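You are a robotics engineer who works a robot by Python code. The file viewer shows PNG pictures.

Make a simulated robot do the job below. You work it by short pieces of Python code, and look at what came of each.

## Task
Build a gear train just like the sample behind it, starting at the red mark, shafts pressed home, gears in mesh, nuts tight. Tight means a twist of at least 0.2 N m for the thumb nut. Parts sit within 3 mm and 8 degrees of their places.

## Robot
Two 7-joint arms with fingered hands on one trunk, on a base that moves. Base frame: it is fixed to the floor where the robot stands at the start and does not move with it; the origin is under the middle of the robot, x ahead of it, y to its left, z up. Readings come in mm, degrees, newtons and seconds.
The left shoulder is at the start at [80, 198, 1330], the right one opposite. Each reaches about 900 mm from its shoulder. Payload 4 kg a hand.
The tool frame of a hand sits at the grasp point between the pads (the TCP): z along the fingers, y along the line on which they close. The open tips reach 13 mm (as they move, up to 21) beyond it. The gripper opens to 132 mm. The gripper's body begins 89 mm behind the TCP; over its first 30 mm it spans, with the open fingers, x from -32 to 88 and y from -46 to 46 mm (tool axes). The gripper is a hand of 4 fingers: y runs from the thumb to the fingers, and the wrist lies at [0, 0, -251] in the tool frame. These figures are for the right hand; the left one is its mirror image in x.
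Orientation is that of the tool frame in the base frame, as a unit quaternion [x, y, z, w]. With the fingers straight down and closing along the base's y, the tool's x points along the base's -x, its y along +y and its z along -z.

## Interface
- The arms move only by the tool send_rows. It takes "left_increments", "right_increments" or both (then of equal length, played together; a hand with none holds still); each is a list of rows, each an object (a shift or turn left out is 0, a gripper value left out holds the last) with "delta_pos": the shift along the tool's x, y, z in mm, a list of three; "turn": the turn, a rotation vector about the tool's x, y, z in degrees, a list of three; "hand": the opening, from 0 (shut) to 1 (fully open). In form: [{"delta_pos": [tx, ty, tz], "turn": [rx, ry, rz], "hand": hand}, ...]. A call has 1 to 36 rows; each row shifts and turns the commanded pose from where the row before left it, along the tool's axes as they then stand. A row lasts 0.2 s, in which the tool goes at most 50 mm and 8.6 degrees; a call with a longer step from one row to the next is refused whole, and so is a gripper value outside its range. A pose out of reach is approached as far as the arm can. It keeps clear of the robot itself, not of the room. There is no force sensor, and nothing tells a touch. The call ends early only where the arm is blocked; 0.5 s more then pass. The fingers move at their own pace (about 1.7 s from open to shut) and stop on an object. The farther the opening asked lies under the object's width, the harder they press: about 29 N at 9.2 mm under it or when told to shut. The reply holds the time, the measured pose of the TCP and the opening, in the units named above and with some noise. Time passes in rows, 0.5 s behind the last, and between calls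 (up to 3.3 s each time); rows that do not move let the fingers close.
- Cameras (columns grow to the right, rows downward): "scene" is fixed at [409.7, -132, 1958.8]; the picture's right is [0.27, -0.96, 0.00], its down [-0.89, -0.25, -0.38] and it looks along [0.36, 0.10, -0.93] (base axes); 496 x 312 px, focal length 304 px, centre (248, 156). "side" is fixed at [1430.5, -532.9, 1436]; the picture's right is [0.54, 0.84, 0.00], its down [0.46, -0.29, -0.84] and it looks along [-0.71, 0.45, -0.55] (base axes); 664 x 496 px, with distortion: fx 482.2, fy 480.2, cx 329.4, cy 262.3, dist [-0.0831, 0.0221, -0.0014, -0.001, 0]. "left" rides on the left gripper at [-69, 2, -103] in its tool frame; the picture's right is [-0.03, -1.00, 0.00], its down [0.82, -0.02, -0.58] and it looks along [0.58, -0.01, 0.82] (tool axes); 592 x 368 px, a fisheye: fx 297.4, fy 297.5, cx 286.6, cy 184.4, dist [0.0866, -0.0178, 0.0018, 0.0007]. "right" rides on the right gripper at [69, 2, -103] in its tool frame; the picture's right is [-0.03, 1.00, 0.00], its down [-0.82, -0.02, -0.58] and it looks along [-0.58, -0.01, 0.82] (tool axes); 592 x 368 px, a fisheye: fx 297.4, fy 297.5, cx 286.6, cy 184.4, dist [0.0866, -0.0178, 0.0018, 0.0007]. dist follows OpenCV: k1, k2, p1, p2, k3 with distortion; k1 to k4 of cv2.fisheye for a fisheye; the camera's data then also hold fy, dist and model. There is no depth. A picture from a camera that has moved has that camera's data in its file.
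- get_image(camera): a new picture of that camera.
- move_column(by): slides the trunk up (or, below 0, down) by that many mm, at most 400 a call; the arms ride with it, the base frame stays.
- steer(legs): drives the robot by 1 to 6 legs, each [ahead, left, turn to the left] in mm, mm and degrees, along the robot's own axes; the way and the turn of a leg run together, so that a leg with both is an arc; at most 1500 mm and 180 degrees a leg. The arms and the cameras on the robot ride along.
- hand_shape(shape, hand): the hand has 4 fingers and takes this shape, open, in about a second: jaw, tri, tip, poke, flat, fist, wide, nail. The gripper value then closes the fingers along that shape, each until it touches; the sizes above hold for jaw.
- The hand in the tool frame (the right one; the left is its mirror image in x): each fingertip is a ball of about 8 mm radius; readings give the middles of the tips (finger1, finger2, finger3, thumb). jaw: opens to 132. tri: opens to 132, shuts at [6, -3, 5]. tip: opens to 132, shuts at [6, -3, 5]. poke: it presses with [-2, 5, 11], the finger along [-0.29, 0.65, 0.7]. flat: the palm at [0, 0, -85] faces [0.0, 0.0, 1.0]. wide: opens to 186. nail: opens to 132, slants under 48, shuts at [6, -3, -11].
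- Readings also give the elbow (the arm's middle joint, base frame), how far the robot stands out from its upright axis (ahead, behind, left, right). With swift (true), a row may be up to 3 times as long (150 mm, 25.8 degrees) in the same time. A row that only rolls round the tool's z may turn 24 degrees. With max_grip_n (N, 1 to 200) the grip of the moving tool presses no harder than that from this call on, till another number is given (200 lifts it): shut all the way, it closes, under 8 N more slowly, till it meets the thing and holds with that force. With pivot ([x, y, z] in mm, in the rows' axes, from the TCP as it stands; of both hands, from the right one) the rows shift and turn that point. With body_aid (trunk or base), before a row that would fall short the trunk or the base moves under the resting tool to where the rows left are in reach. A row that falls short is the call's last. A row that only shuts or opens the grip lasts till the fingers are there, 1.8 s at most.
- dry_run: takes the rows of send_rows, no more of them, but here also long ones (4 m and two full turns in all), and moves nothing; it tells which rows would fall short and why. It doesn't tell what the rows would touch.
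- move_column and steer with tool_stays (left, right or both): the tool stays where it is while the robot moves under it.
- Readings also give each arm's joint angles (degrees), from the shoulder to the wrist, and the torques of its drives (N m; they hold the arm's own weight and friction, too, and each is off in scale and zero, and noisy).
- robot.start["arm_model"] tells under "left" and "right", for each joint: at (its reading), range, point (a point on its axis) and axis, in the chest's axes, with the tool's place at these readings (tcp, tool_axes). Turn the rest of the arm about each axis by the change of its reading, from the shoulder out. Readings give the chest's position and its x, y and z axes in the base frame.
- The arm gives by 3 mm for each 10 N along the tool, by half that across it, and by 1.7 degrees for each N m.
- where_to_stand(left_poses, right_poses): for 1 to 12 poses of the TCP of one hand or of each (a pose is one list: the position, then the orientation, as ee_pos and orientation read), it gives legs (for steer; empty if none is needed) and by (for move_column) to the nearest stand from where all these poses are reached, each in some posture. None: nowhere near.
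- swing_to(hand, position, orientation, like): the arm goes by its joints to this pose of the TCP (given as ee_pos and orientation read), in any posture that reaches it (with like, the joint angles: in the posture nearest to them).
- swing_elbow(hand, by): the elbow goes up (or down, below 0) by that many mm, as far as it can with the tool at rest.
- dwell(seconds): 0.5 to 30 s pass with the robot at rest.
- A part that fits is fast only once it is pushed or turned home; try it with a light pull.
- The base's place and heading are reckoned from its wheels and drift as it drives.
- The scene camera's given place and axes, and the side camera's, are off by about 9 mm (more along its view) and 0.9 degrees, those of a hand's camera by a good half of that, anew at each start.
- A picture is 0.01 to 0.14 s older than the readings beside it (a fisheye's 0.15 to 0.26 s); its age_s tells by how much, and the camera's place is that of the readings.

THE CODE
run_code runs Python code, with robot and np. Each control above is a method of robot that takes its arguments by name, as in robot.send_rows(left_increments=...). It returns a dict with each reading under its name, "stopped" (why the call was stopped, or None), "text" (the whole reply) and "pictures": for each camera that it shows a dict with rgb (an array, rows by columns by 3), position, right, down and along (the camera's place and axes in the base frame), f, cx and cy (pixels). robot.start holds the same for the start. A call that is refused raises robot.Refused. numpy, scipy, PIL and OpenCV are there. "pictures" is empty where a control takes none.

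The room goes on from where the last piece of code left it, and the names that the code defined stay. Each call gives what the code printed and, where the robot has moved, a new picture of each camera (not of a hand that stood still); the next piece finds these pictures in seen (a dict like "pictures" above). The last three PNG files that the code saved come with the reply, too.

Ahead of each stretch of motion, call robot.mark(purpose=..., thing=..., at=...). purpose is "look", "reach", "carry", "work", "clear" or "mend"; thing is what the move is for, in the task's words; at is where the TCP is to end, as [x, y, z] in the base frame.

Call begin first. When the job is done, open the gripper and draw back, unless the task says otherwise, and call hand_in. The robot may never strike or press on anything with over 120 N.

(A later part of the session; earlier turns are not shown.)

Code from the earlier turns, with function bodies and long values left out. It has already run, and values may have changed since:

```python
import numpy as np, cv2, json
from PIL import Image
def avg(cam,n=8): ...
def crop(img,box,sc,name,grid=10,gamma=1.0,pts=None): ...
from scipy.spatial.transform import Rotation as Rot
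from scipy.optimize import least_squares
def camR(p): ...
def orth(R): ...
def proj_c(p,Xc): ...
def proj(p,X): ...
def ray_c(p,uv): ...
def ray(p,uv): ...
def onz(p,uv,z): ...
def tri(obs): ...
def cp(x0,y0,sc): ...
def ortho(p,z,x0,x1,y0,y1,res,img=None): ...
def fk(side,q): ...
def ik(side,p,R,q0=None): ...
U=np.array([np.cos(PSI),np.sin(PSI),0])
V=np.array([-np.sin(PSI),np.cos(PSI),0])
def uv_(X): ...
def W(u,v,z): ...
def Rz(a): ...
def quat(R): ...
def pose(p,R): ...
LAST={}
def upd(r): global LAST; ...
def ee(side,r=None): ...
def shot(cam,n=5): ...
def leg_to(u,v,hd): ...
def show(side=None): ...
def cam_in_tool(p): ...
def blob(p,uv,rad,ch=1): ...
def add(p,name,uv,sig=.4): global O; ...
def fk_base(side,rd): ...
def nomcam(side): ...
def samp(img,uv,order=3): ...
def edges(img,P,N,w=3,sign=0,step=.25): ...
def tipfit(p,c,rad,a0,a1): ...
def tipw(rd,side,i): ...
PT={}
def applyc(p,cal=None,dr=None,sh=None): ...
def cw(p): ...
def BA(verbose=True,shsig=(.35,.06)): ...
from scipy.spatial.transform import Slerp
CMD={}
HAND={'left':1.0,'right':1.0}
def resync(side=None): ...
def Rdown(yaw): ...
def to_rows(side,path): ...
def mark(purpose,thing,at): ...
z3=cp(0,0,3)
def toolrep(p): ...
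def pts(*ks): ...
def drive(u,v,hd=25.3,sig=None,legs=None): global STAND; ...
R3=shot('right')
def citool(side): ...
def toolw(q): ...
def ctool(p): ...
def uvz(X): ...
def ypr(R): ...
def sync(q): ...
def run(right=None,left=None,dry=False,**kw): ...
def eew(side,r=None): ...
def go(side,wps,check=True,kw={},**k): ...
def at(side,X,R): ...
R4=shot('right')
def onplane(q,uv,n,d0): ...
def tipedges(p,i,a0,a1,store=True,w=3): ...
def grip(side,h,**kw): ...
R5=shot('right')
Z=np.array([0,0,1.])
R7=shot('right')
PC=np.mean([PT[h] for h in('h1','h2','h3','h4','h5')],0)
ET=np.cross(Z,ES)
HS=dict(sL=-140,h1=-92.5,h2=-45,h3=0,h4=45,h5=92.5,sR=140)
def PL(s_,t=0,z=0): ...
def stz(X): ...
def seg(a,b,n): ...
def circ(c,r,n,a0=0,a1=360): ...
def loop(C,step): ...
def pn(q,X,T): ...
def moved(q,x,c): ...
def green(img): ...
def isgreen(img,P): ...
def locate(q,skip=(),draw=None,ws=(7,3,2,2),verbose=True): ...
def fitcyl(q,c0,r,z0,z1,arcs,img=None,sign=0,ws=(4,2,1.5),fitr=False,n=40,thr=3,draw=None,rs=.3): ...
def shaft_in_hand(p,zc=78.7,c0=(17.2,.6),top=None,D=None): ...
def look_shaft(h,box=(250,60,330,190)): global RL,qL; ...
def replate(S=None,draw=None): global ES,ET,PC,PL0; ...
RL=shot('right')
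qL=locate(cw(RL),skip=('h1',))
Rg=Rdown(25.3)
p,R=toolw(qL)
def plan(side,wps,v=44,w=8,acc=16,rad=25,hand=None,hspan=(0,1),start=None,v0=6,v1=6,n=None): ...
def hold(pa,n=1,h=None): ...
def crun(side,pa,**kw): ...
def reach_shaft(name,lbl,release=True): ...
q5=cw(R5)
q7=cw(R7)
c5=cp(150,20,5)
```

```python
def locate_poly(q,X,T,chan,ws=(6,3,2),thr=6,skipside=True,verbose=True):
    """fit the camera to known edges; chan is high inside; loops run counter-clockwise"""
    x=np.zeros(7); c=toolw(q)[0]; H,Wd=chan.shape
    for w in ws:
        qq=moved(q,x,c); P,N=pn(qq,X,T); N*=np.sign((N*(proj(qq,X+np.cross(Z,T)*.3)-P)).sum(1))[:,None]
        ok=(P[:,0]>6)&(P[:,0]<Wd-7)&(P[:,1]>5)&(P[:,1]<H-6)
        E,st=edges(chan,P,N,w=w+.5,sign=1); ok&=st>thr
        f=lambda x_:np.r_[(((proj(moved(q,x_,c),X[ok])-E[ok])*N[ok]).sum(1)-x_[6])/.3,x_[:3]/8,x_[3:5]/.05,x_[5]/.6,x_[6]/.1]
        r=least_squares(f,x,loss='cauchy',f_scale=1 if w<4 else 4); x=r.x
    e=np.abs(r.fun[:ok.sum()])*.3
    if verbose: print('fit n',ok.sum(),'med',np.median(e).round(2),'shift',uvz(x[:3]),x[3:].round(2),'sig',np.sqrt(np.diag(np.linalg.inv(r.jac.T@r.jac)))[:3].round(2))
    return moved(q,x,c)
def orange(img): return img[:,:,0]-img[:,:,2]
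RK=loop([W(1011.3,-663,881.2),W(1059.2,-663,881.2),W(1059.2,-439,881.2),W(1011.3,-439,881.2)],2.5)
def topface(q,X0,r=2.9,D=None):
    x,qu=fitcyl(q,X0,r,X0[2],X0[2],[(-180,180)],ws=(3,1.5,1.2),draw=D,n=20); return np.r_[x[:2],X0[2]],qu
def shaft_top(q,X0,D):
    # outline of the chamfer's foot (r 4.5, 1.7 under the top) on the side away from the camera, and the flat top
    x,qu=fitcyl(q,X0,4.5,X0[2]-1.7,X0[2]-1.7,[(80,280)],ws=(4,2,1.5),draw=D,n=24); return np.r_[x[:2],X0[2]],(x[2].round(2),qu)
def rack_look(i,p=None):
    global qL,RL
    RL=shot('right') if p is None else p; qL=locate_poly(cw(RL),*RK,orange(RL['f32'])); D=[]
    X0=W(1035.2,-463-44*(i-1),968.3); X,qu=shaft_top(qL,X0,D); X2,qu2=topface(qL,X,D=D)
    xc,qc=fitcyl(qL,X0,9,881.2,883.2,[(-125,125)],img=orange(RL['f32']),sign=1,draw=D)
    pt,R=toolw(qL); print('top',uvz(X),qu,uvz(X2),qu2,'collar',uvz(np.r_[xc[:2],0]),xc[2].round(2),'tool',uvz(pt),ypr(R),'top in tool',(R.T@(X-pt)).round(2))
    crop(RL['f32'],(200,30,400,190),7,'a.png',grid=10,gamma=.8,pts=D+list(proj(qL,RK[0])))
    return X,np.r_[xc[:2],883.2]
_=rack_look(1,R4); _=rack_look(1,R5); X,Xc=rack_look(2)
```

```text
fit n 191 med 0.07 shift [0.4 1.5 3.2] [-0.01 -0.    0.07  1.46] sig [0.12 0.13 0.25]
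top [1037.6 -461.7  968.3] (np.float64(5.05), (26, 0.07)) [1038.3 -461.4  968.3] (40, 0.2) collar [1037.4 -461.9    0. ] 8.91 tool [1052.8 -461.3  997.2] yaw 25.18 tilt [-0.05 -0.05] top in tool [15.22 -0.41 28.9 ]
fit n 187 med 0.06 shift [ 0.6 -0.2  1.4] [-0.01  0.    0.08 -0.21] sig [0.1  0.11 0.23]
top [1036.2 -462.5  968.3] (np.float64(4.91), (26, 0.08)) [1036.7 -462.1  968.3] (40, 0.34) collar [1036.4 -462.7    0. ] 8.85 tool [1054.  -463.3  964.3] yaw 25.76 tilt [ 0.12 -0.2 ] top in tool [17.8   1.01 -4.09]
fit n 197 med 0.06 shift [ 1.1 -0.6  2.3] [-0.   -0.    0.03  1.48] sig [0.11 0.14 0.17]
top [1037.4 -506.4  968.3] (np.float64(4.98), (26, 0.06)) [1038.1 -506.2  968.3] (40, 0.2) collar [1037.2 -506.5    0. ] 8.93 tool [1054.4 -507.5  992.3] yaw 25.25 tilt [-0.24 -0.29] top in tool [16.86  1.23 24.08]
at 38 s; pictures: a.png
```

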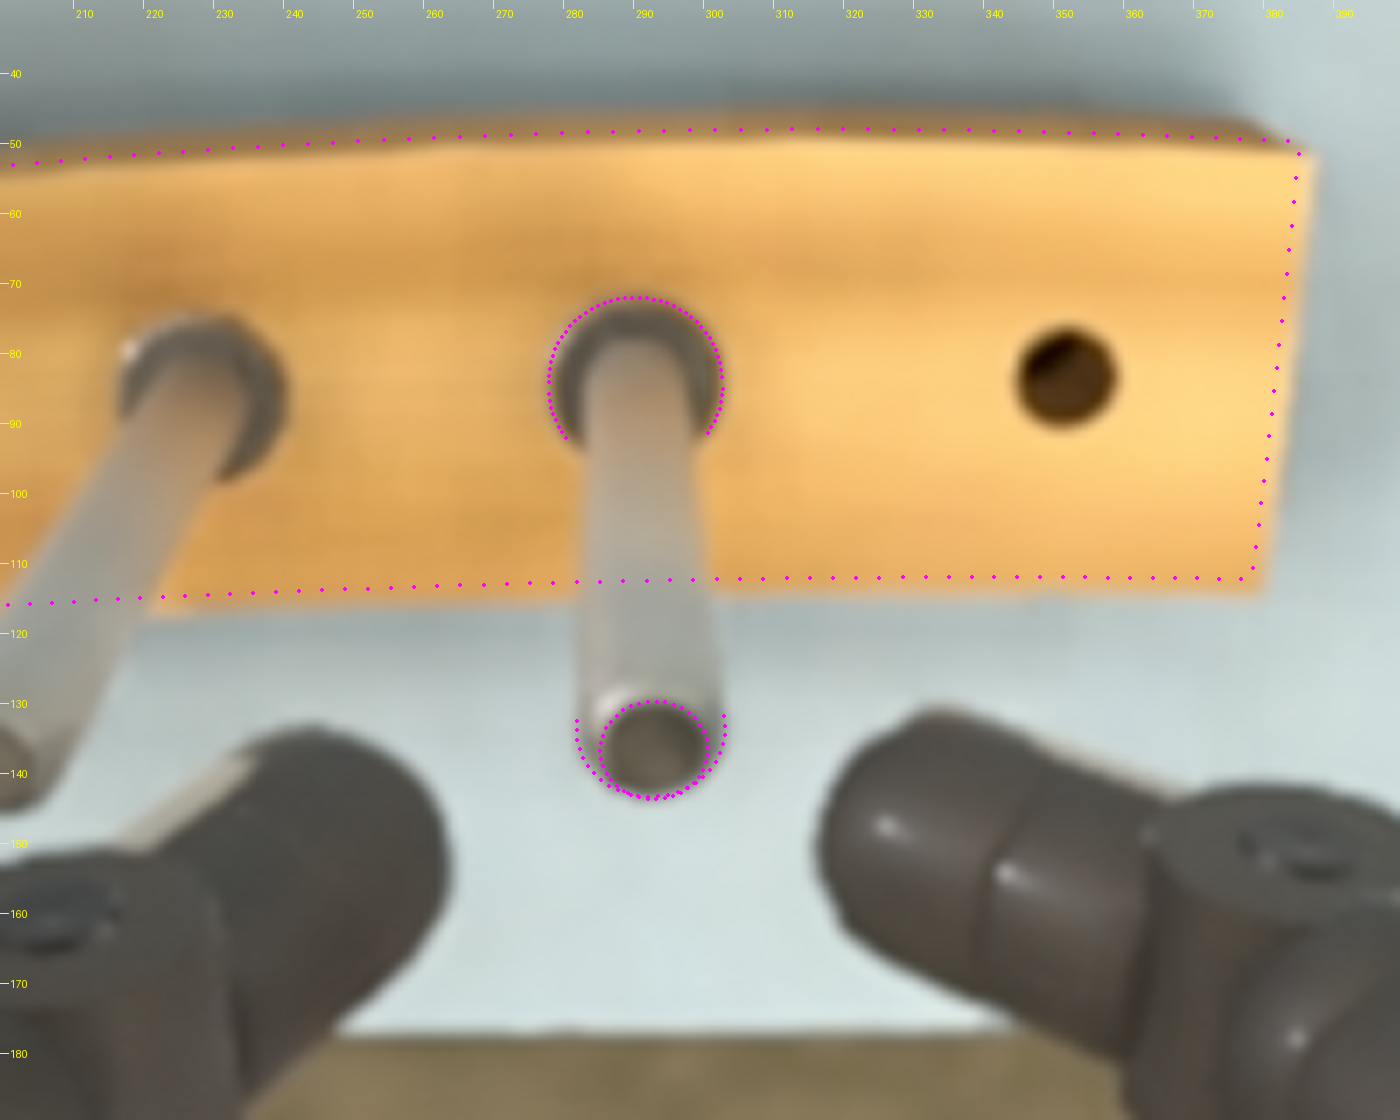

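```python
def rack_marks(q,empty,D=None):
    out=[]
    for i in range(5):
        X0=W(1035.2,-463-44*i,881.2)
        if i<empty: x,qc=fitcyl(q,X0,5,881.2,881.2,[(-180,180)],img=q['f32'][:,:,0],sign=1,draw=D,fitr=True,ws=(5,2,1.5))
        else: x,qc=fitcyl(q,X0,9,881.2,883.2,[(-120,120)],img=orange(q['f32']),sign=1,draw=D,ws=(5,2,1.5))
        out.append(np.r_[x[:2]@U[:2],x[:2]@V[:2],x[2],qc[1]])
    return np.array(out)
for p_,e in((R3,0),(R4,0),(R5,0),(RL,1)):
    m=rack_marks(cw(p_),e); print(m.round(2).tolist(),np.diff(m[:,1]).round(2),uvz(toolw(cw(p_))[0]))
```

```text
[[1036.38, -463.21, 8.69, 0.12], [1036.4, -507.46, 8.7, 0.06], [1036.11, -551.66, 8.73, 0.04], [1035.92, -595.9, 8.78, 0.08], [1035.31, -637.64, 17.0, 0.32]] [-44.25 -44.2  -44.24 -41.75] [ 980.7 -468.  1033.8]
[[1036.05, -463.38, 8.77, 0.09], [1035.96, -507.97, 8.89, 0.14], [1035.69, -552.38, 8.94, 0.05], [1035.52, -596.7, 8.93, 0.13], [1035.19, -641.25, 8.83, 0.18]] [-44.59 -44.41 -44.32 -44.54] [1052.4 -462.8  994. ]
[[1035.34, -462.54, 8.78, 0.08], [1035.26, -506.73, 8.83, 0.13], [1035.06, -550.94, 8.86, 0.1], [1034.92, -595.2, 8.9, 0.1], [1034.73, -639.36, 8.92, 0.15]] [-44.19 -44.2  -44.26 -44.16] [1053.5 -463.2  962.9]
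[[1035.28, -461.45, 5.25, 0.06], [1035.41, -505.92, 8.82, 0.11], [1035.36, -550.61, 8.87, 0.13], [1035.32, -595.32, 8.94, 0.09], [1035.18, -639.79, 8.86, 0.1]] [-44.46 -44.69 -44.7  -44.47] [1053.3 -506.9  990. ]
at 38 s; pictures: none, as the robot has not moved
```

```python
def rack_look(i,p=None):
    global qL,RL
    RL=shot('right') if p is None else p; q=cw(RL); D=[]
    m=rack_marks(q,i-1); ok=(m[:,3]<.22)&(np.abs(m[:,2]-np.where(np.arange(5)<i-1,5.2,8.85))<.6)
    uv=proj(q,np.array([W(a,b_,881.2) for a,b_ in m[ok,:2]])); M=np.array([W(1035.2,-463-44*k,882) for k in range(5)])[ok]; c=toolw(q)[0]
    r=least_squares(lambda x:np.r_[(proj(moved(q,x,c),M)-uv).ravel()/.2,x[:3]/5,x[3:5]/.03,x[5]/1],np.zeros(6)); qL=moved(q,r.x,c)
    X0=W(1035.2,-463-44*(i-1),969); x,qu=fitcyl(qL,X0,5,967.2,967.2,[(80,280)],ws=(4,2,1.5),draw=D,n=24); X=np.r_[x[:2],969]
    pt,R=toolw(qL); print('marks',ok.sum(),np.abs(r.fun[:2*ok.sum()]*.2).max().round(2),'shift',uvz(r.x[:3]),'top',uvz(X),qu,'tool',uvz(pt),ypr(R),'top in tool',(R.T@(X-pt)).round(2))
    crop(RL['f32'],(200,30,400,190),6,'a.png',grid=10,gamma=.8,pts=D); return X
_=rack_look(1,R5); X=rack_look(2)
def take_shaft(i,X,lbl):
    CMD['right']=toolw(qL); R=Rg; tg=np.r_[X[:2],957]-R@np.array([18.3,0,5.])
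    mark('reach',lbl,tg); pa=plan('right',[(tg,R)],v=12); run(hold(pa),max_grip_n=12)
take_shaft(2,X,'second shaft')
X=rack_look(2)
```

```text
marks 5 0.06 shift [ 0.1 -0.4 -0.1] top [1034.5 -462.8  969. ] (26, 0.1) tool [1053.6 -463.6  962.8] yaw 25.88 tilt [ 0.12 -0.19] top in tool [19.04  0.97 -6.26]
marks 5 0.12 shift [ 0.7 -1.  -2.1] top [1034.6 -506.8  969. ] (26, 0.04) tool [1053.9 -507.9  987.9] yaw 25.26 tilt [-0.24 -0.29] top in tool [19.2   1.15 19.02]
right t 38.9 cmd [1052.9 -506.8  962. ] ee-cmd [1.8 0.1 0.9] yaw 25.11 tilt [-0.08 -0.34] w 22.0 chest 1394.3 stop None tq [0.41, 18.88, 13.45, 6.46]
marks 5 0.21 shift [-0.2 -0.7  0.1] top [1034.7 -506.7  969. ] (26, 0.06) tool [1054.  -506.8  962.6] yaw 25.29 tilt [-0.27 -0.31] top in tool [19.33  0.06 -6.27]
at 39 s; pictures: scene, right, side, a.png
```

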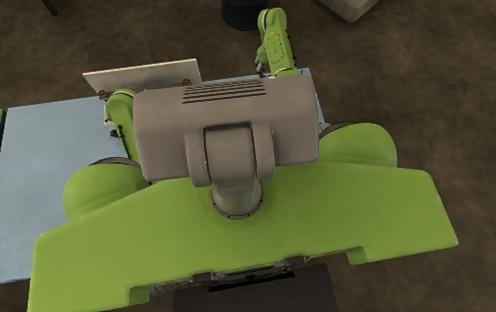

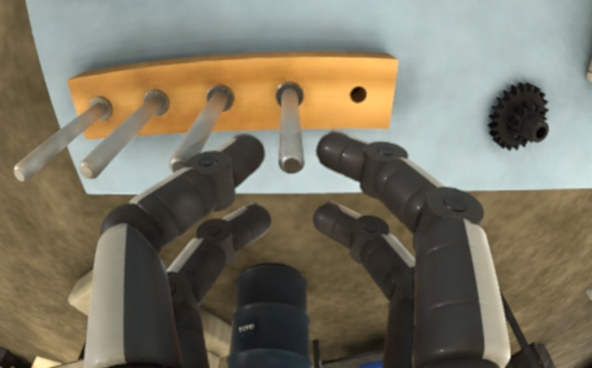

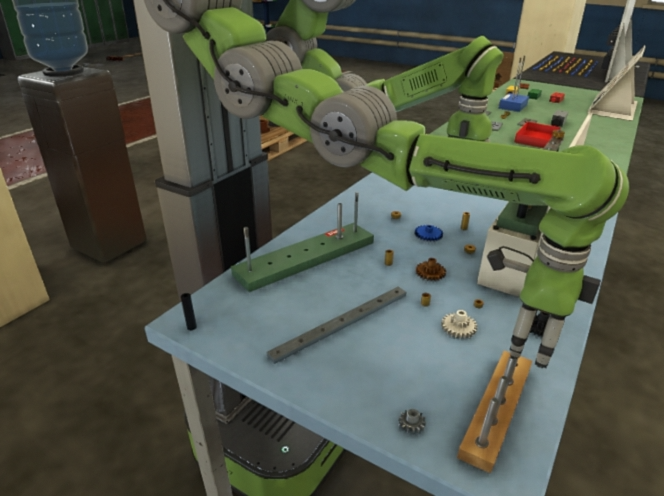

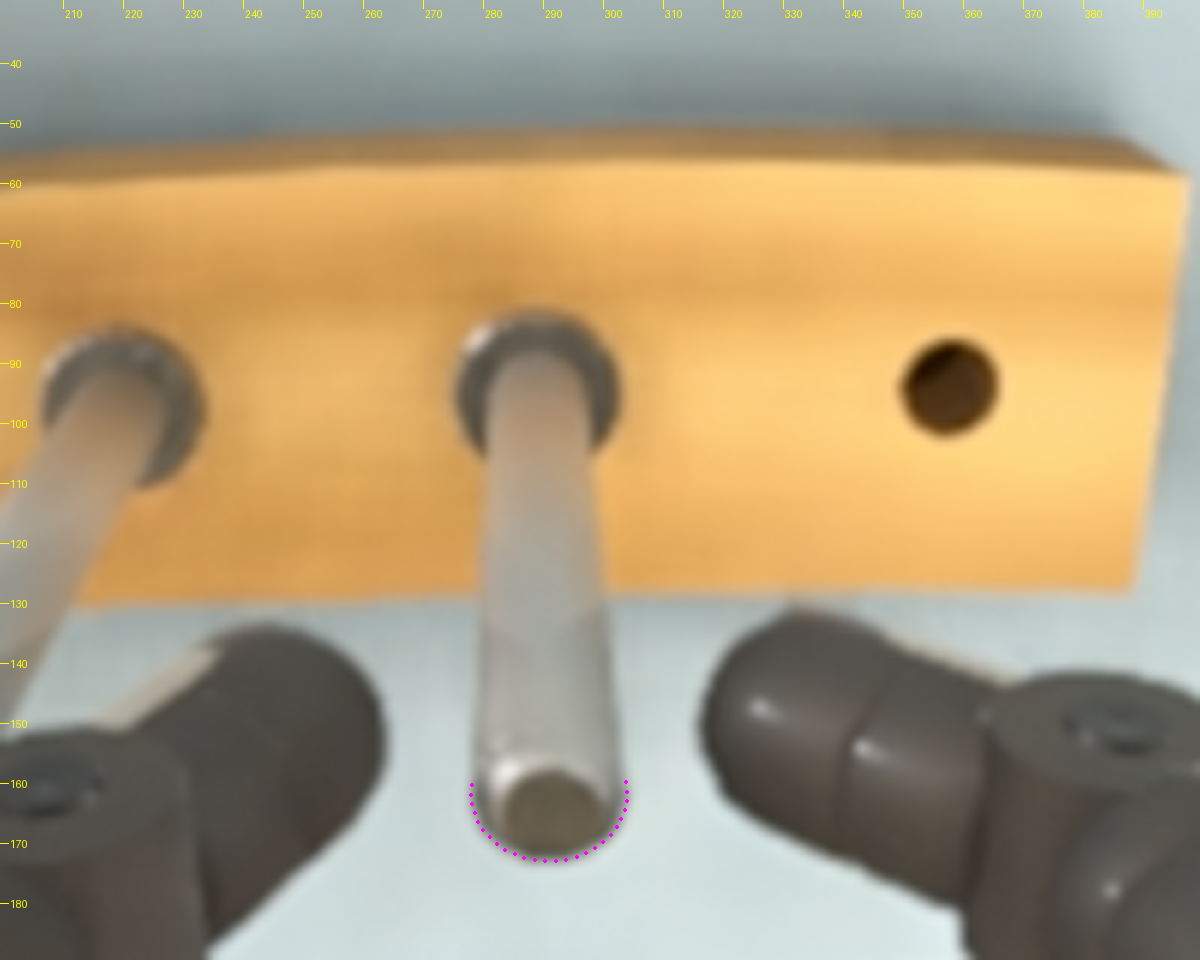

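```python
def carry_shaft(h,lbl,F=12):
    p,R=CMD['right']; hov=PL(HS[h],0,0)-Rg@np.array([18.3,0,0]); hov[2]=PC[2]+79+17+10
    mark('carry',lbl,hov-26*Z)
    run(right=[(p,R,0.0),(p,R,None)],max_grip_n=F)
    via=hov+110*ET; via[2]=1005
    pa=plan('right',[(p+22*Z,R,9),(np.r_[p[:2],1010],R),(via,Rg),(hov,Rg)],rad=18,v0=3)
    crun('right',hold(pa))
carry_shaft('h2','second shaft')
```

```text
right t 40.4 cmd [1052.9 -506.8  962. ] ee-cmd [ 1.2  0.3 -0.3] yaw 25.11 tilt [-0.05 -0.22] w 3.7 chest 1394.2 stop None tq [0.72, 18.97, 13.29, 6.52]
right t 44.7 cmd [ 588.6 -304.   987.9] ee-cmd [ 1.4  2.2 -0.8] yaw 25.09 tilt [ 0.17 -0.27] w 3.1 chest 1395.0 stop None tq [0.77, 2.51, 9.5, 6.27]
at 45 s; pictures: scene, right, side
```

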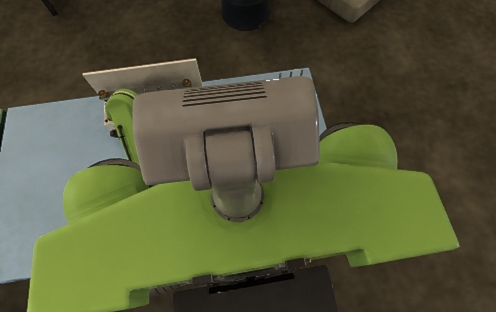

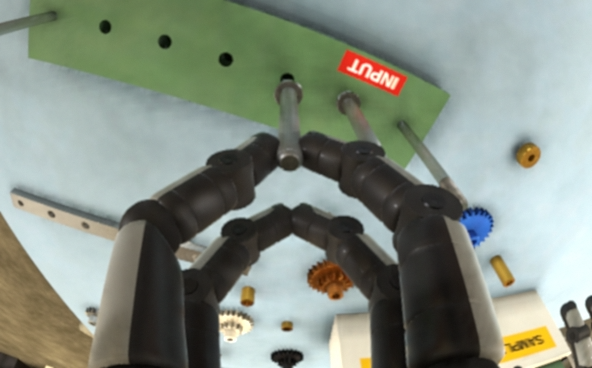

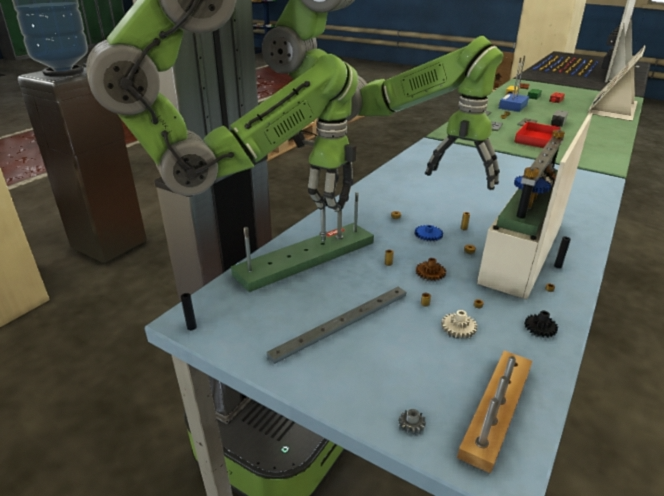

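```python
def shaft_in_hand(p,zt=-6.8,D=None):
    ct=ctool(p); zc=zt+85
    xt,qt=fitcyl(ct,np.array([18.5,.3]),5,zt+1.8,zt+1.8,[(115,245)],ws=(7,3,1.5),draw=D,n=30,rs=.1)
    x,qu=fitcyl(ct,np.array([18.5,.3]),9,zc+2,zc,[(30,125),(-125,-30)],img=green(p['f32']),sign=1,draw=D,thr=2,ws=(6,3,1.5))
    print('top in tool',xt.round(2),qt,'collar in tool',x.round(2),qu); return np.r_[xt[:2],zt],np.r_[x[:2],zc]
def measure_shaft(h,zt=-6.8):
    global RL,qL
    RL=shot('right'); qL=locate(cw(RL),skip=(h,)); D=[]; top,col=shaft_in_hand(RL,zt,D); tip=col+(col-top)*18/85; p,R=toolw(qL)
    print('tip',(stz(p+R@tip)-[HS[h],0,0]).round(2),'top',(stz(p+R@top)-[HS[h],0,0]).round(2),ypr(R),LAST['right_fingertips'])
    S=shot('side',8); c=proj(cw(S),PL(HS[h]))[0]
    a=crop(RL['f32'],(240,60,340,190),8,None,grid=10,gamma=.8,pts=D+list(proj(qL,circ(PL(HS[h]),5,16)[0])))
    b=crop(S['f32'],(c[0]-15,c[1]-55,c[0]+20,c[1]+10),16,None,grid=5,gamma=.8,pts=proj(cw(S),np.array([PL(HS[h],0,z) for z in range(0,130,10)])))
    im=Image.new('RGB',(a.width+b.width,max(a.height,b.height))); im.paste(a,(0,0)); im.paste(b,(a.width,0)); im.save('a.png')
    return top,tip
top,tip=measure_shaft('h2')
```

```text
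locate n [92, 54, 64] med|e| 0.12 inl 0.96 shift [ 2. -1.  0.] [0.01 0.   0.04] bias [ 0.28 -0.61 -0.18] sig [0.1  0.12 0.13]
top in tool [20.88 -0.66  5.  ] (21, 0.11) collar in tool [19.42 -0.3   8.86] (42, 0.14)
tip [-1.43  1.47 10.56] top [ -0.41  -0.28 113.56] yaw 25.19 tilt [ 0.13 -0.07] [[18.5, 9.9, 4.5], [-18.5, 5.7, 3.5], [-18.1, -5.4, 4.0], [18.3, -10.9, 5.0]]
at 45 s; pictures: a.png
```

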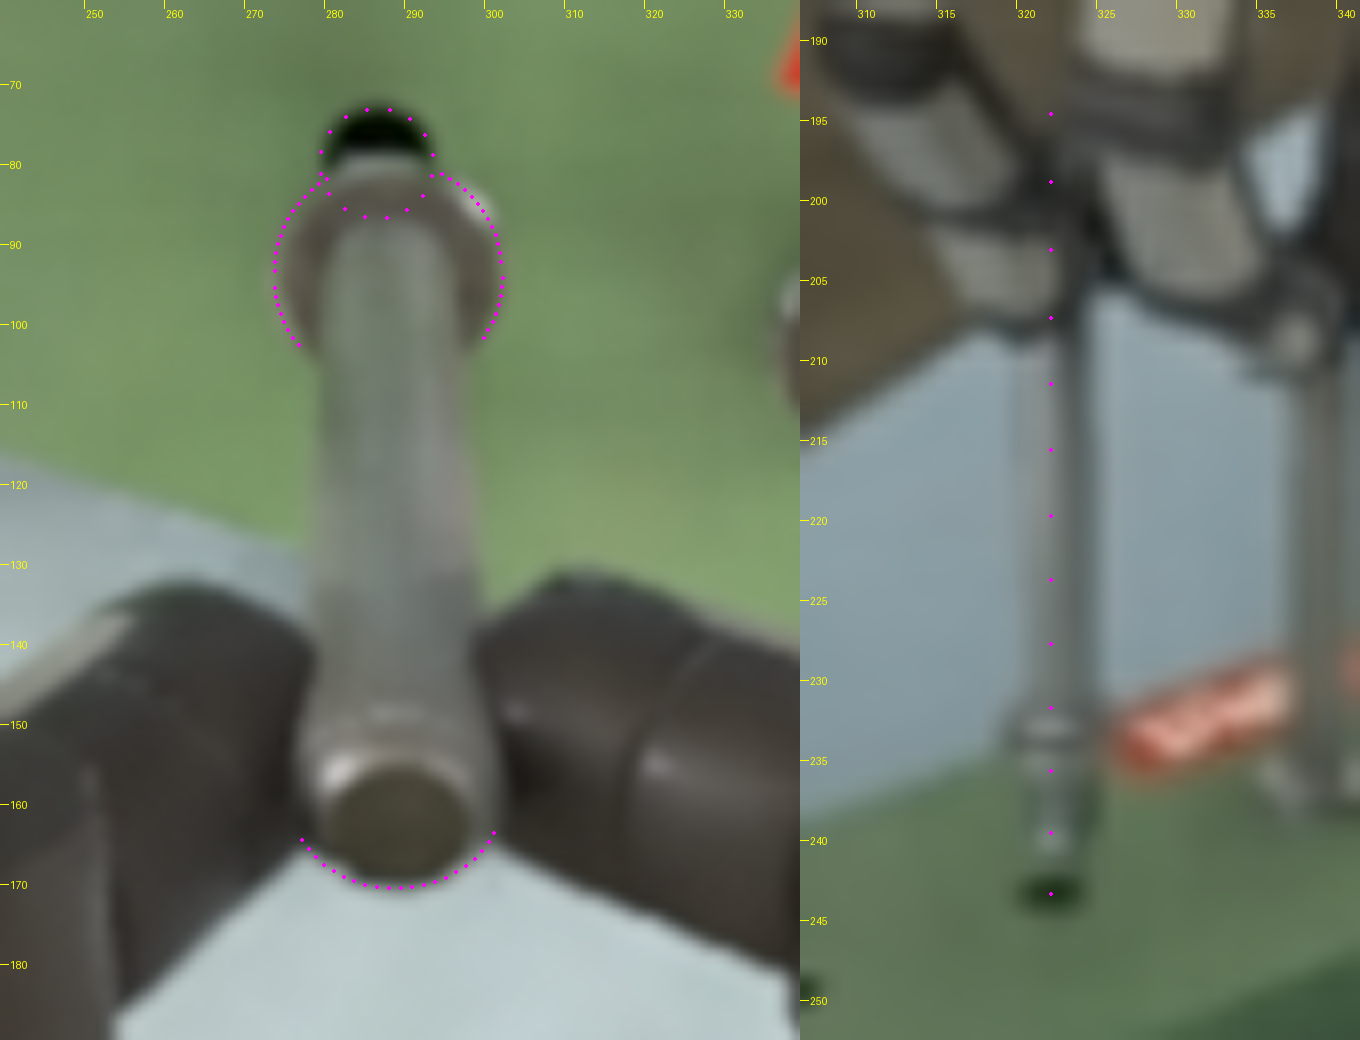

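```python
def start_in(h,top,tip,z=-2.5):
    p,R=toolw(qL); CMD['right']=(p,R); ax=R@(tip-top); ax/=np.linalg.norm(ax); Rn=Rot.from_rotvec(np.cross(ax,-Z)).as_matrix()@R
    T=lambda zz:PL(HS[h],0,zz)-Rn@tip; z0=stz(p+R@tip)[2]
    run(right=[(T(max(z0-3,3)),Rn,None),(T(2.5),Rn,None),(T(0),Rn,None),(T(z),Rn,None),(T(z),Rn,None)])
top,tip=measure_shaft('h2',-5.6)
start_in('h2',top,tip)
top,tip=measure_shaft('h2',-5.6); print(stz(toolw(qL)[0]),stz(CMD['right'][0]))
```

```text
locate n [94, 52, 64] med|e| 0.11 inl 0.96 shift [ 2. -1.  0.] [0.01 0.   0.03] bias [ 0.26 -0.59 -0.18] sig [0.1  0.12 0.14]
top in tool [20.12 -0.66  5.  ] (21, 0.13) collar in tool [19.01 -0.29  8.93] (42, 0.13)
tip [-1.56  1.78  9.37] top [ -0.67   0.41 112.37] yaw 25.19 tilt [ 0.13 -0.07] [[18.5, 9.9, 4.5], [-18.5, 5.7, 3.5], [-18.1, -5.4, 4.0], [18.3, -10.9, 5.0]]
right t 45.8 cmd [ 590.3 -303.4  976.5] ee-cmd [-1.4  1.2 -0.3] yaw 25.11 tilt [-0.72 -0.07] w 3.1 chest 1397.5 stop None tq [0.15, 2.48, 9.5, 6.53]
locate n [89, 54, 64] med|e| 0.14 inl 0.93 shift [ 2.1 -2.1  0.7] [0.01 0.   0.11] bias [ 0.25 -0.7  -0.18] sig [0.09 0.11 0.14]
top in tool [20.2  -0.67  5.  ] (21, 0.12) collar in tool [18.81 -0.48  8.89] (42, 0.08)
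tip [ 0.35  0.21 -1.31] top [ 5.8000e-01 -6.0000e-02  1.0171e+02] yaw 25.21 tilt [-0.75 -0.07] [[18.5, 9.9, 4.5], [-18.5, 5.7, 3.5], [-18.1, -5.4, 4.0], [18.3, -10.9, 5.0]]
[-52.42  18.42  95.84] [-52.94  18.42  94.64]
at 46 s; pictures: scene, right, side, a.png
```

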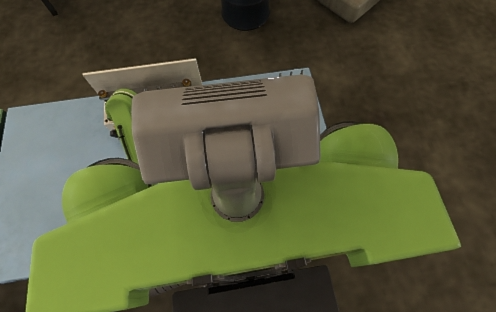

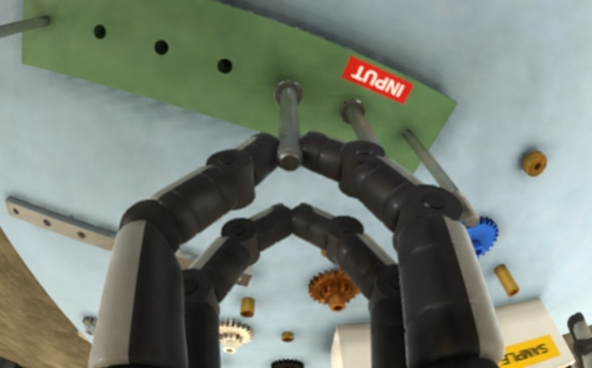

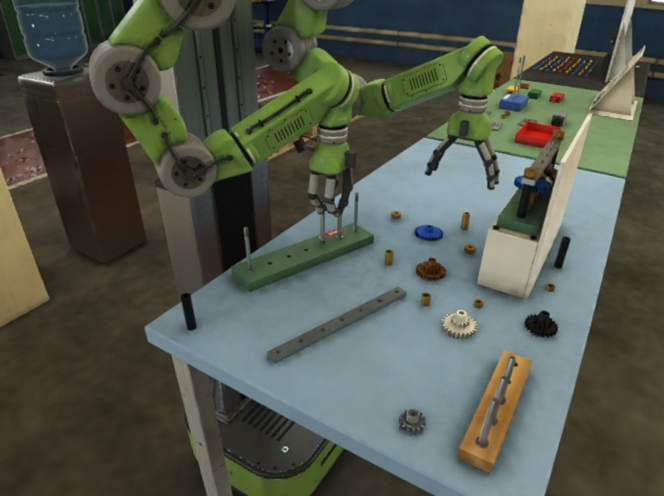

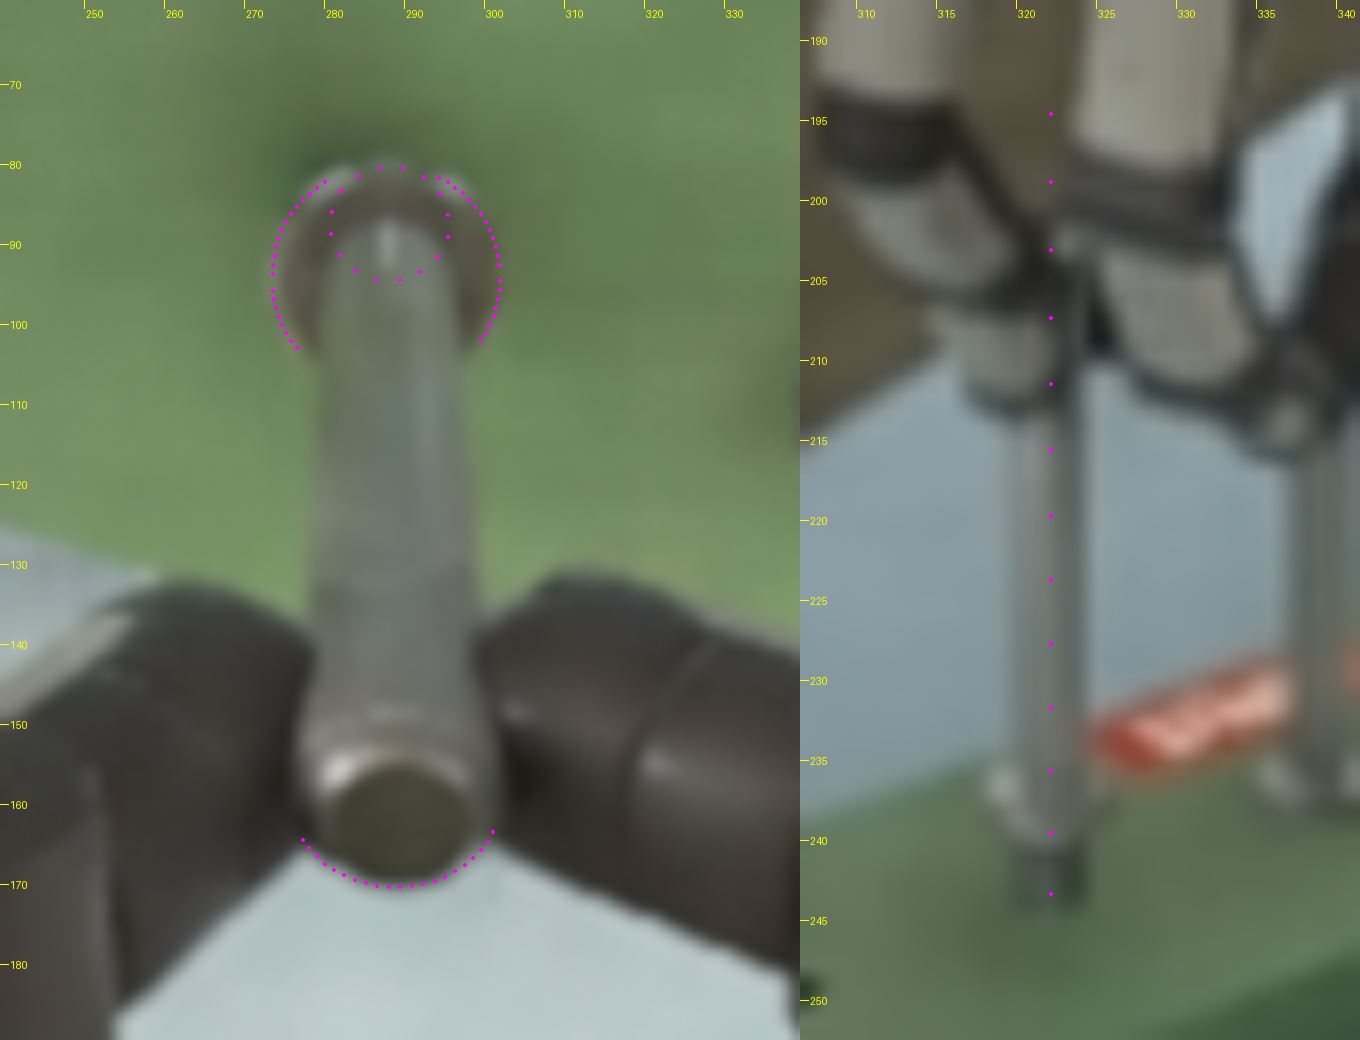

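```python
def push_in(h,top,over=3):
    p,R=toolw(qL); CMD['right']=(p,R); d=stz(p+R@top)[2]-87+over; e=PL(HS[h],0,0)-(p+R@top); e[2]=0; p=p+.7*e
    mark('work','shaft',p-d*Z)
    run(right=[(p-d*k*Z,R,None) for k in(.25,.55,.8,1,1)])
push_in('h2',top)
top,tip=measure_shaft('h2',-5.6); print(stz(toolw(qL)[0]),stz(CMD['right'][0]))
```

```text
right t 46.9 cmd [ 590.3 -303.5  960. ] ee-cmd [-1.2  1.   0.6] yaw 25.22 tilt [-0.81  0.07] w 3.2 chest 1397.7 stop None tq [0.99, 0.73, 6.87, 4.09]
locate n [69, 51, 64] med|e| 0.09 inl 0.98 shift [ 2.2 -1.7  0.9] [ 0.2  -0.    0.16] bias [ 0.38 -0.87 -0.19] sig [0.08 0.12 0.1 ]
top in tool [19.79 -0.61  5.  ] (21, 0.19) collar in tool [18.73 -0.75  9.01] (42, 0.13)
tip [ -0.18   0.11 -16.8 ] top [ 0.13  0.13 86.21] yaw 25.29 tilt [-0.66  0.26] [[18.5, 9.9, 4.5], [-18.5, 5.7, 3.5], [-18.1, -5.4, 4.0], [18.3, -10.9, 5.0]]
[-52.73  18.23  80.38] [-52.83  18.46  78.13]
at 47 s; pictures: scene, right, side, a.png
```

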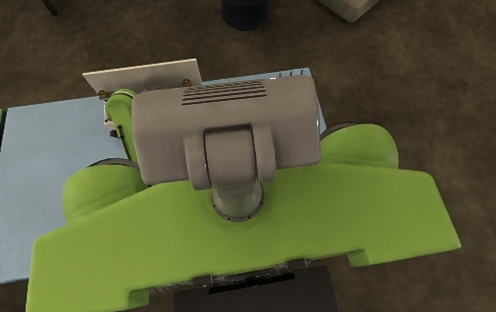

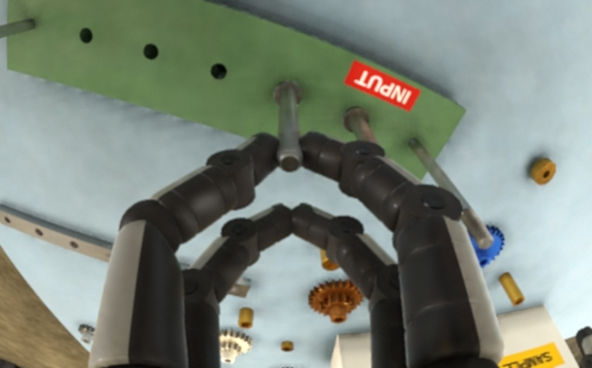

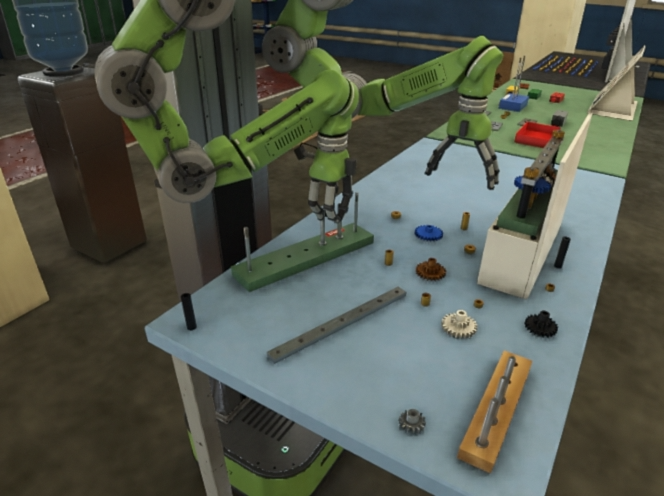

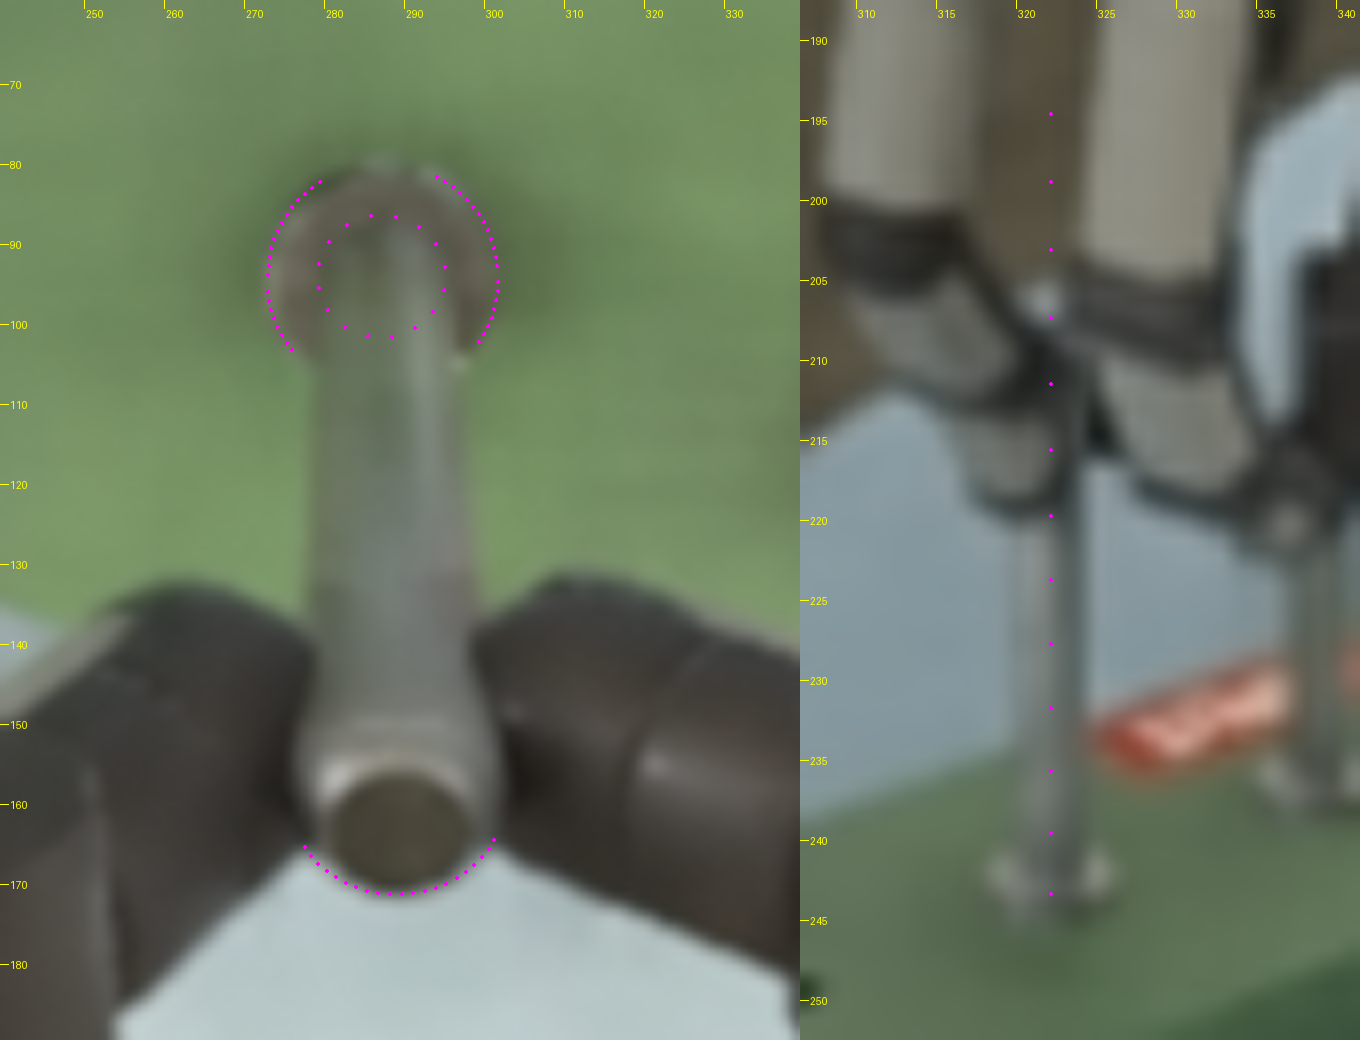

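```python
p,R=toolw(qL); pc=CMD['right'][0]
mark('work','second shaft (light pull)',p+6*Z)
run(right=[(pc+2.3*Z,R,None),(pc+2.3*Z,R,None),(pc+4.5*Z,R,None),(pc+7*Z,R,None),(pc+9*Z,R,None),(pc+9*Z,R,None)],max_grip_n=3)
look_shaft('h2',(240,60,340,190))
```

```text
right t 48.3 cmd [ 590.3 -303.5  969. ] ee-cmd [-0.7  2.4 -1.4] yaw 25.11 tilt [-0.7   0.04] w 3.2 chest 1401.6 stop None tq [0.34, 3.07, 10.4, 6.94]
locate n [89, 54, 64] med|e| 0.13 inl 0.93 shift [ 1.6 -1.  -0. ] [0.04 0.01 0.06] bias [ 0.24 -0.72 -0.16] sig [0.08 0.12 0.12]
tool [-53.47  18.85  84.83] cmd [-52.83  18.46  87.13] yaw 25.23 tilt [-0.72  0.02] [[17.8, 9.8, 6.0], [-17.9, 6.5, 4.0], [-18.4, -6.2, 5.1], [18.2, -11.1, 5.7]]
at 48 s; pictures: scene, right, side, a.png
```

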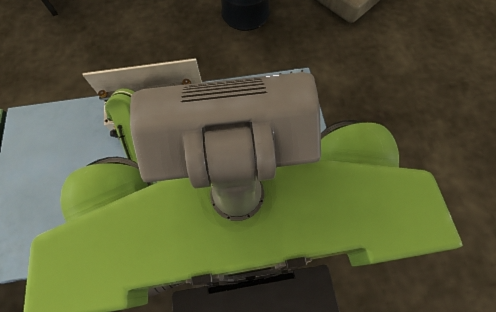

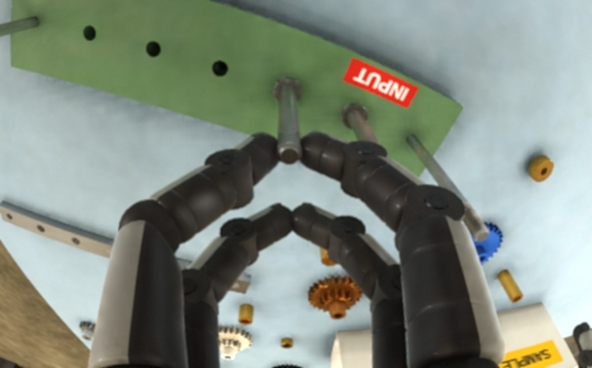

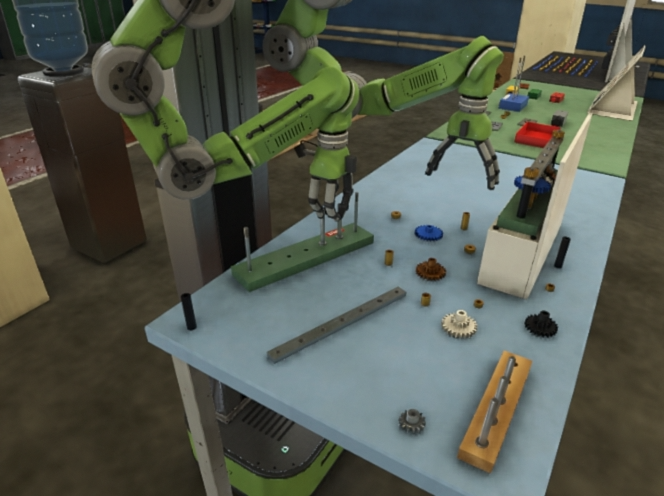

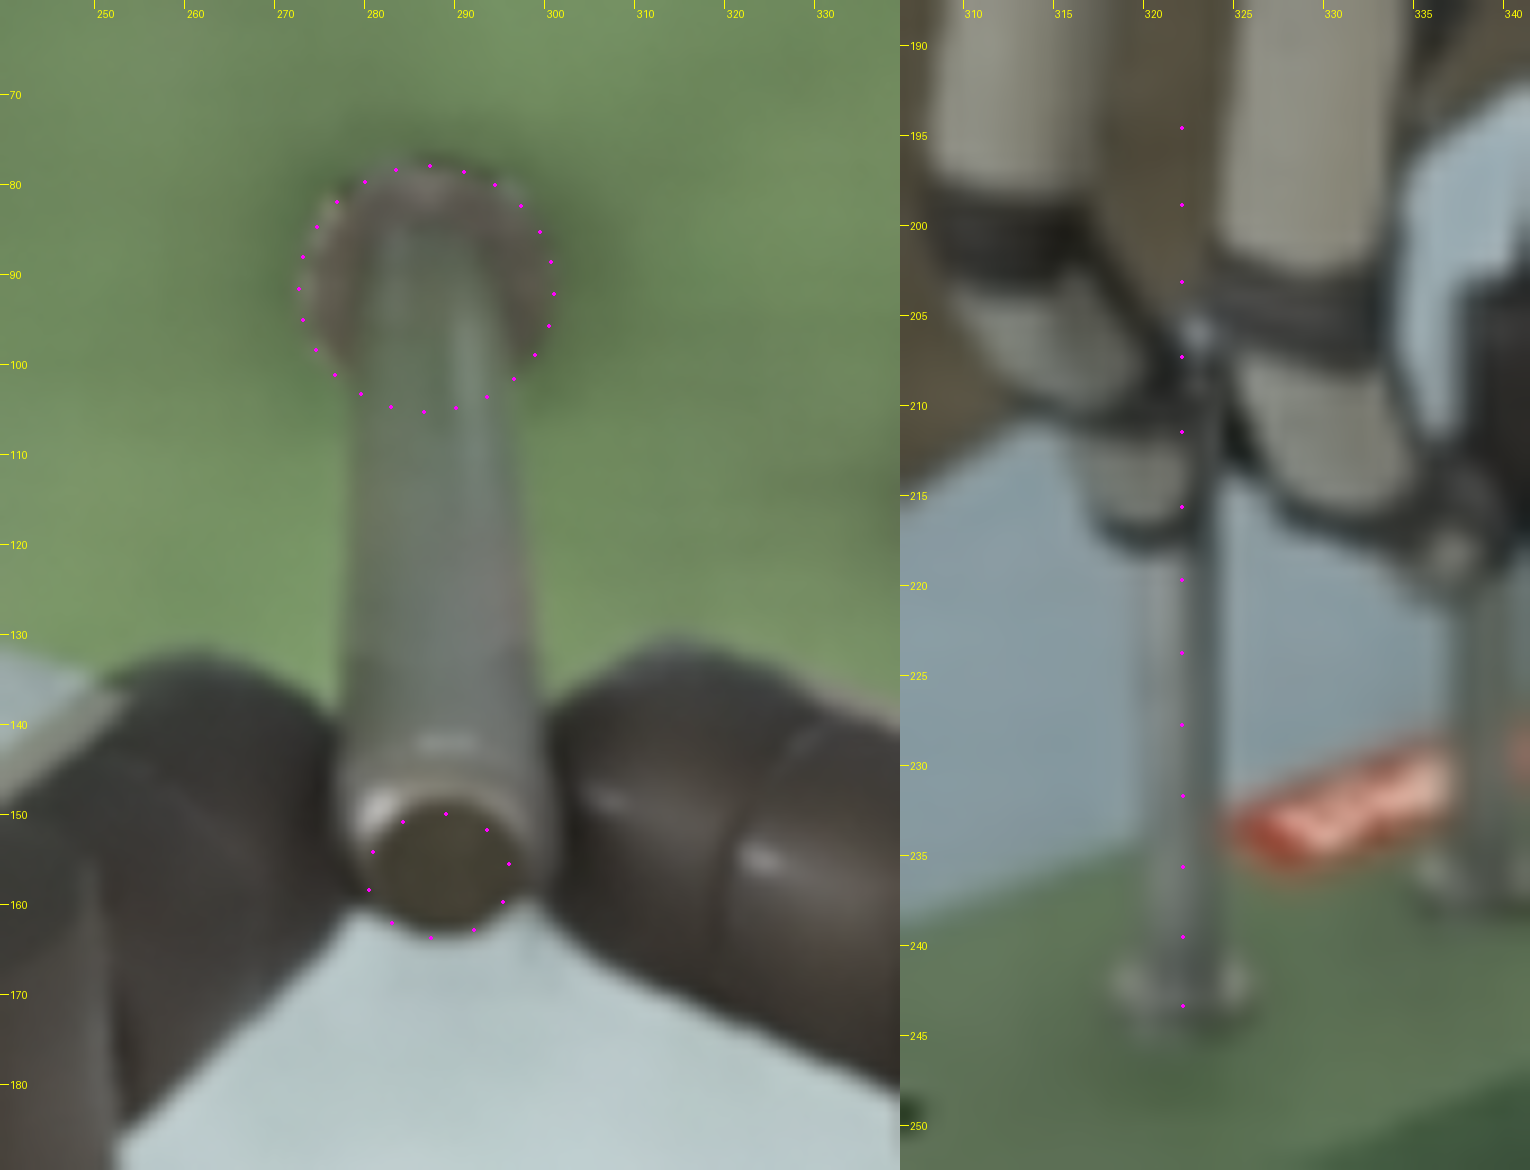

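```python
FREE=['h3','h4','h5']
def take_shaft(i,X,lbl):
    CMD['right']=toolw(qL); R=Rg; tg=np.r_[X[:2],957]-R@np.array([17.7,0,5.])
    mark('reach',lbl,tg); pa=plan('right',[(tg,R)],v=12); run(hold(pa),max_grip_n=12)
CMD['right']=(toolw(qL)[0]+2*Z,toolw(qL)[1])
reach_shaft('sh3','third shaft')
X=rack_look(3)
```

```text
right t 53.1 cmd [1054.7 -550.8  989. ] ee-cmd [-2.   0.1 -1.4] yaw 24.97 tilt [0.03 0.11] w 21.8 chest 1401.7 stop None tq [0.38, 19.55, 12.95, 6.69]
marks 5 0.15 shift [ 1.3 -0.4 -1.3] top [1034.5 -550.8  969. ] (26, 0.07) tool [1053.  -550.6  987.5] yaw 25.18 tilt [-0.    0.15] top in tool [18.49 -0.24 18.46]
at 53 s; pictures: scene, right, side, a.png
```

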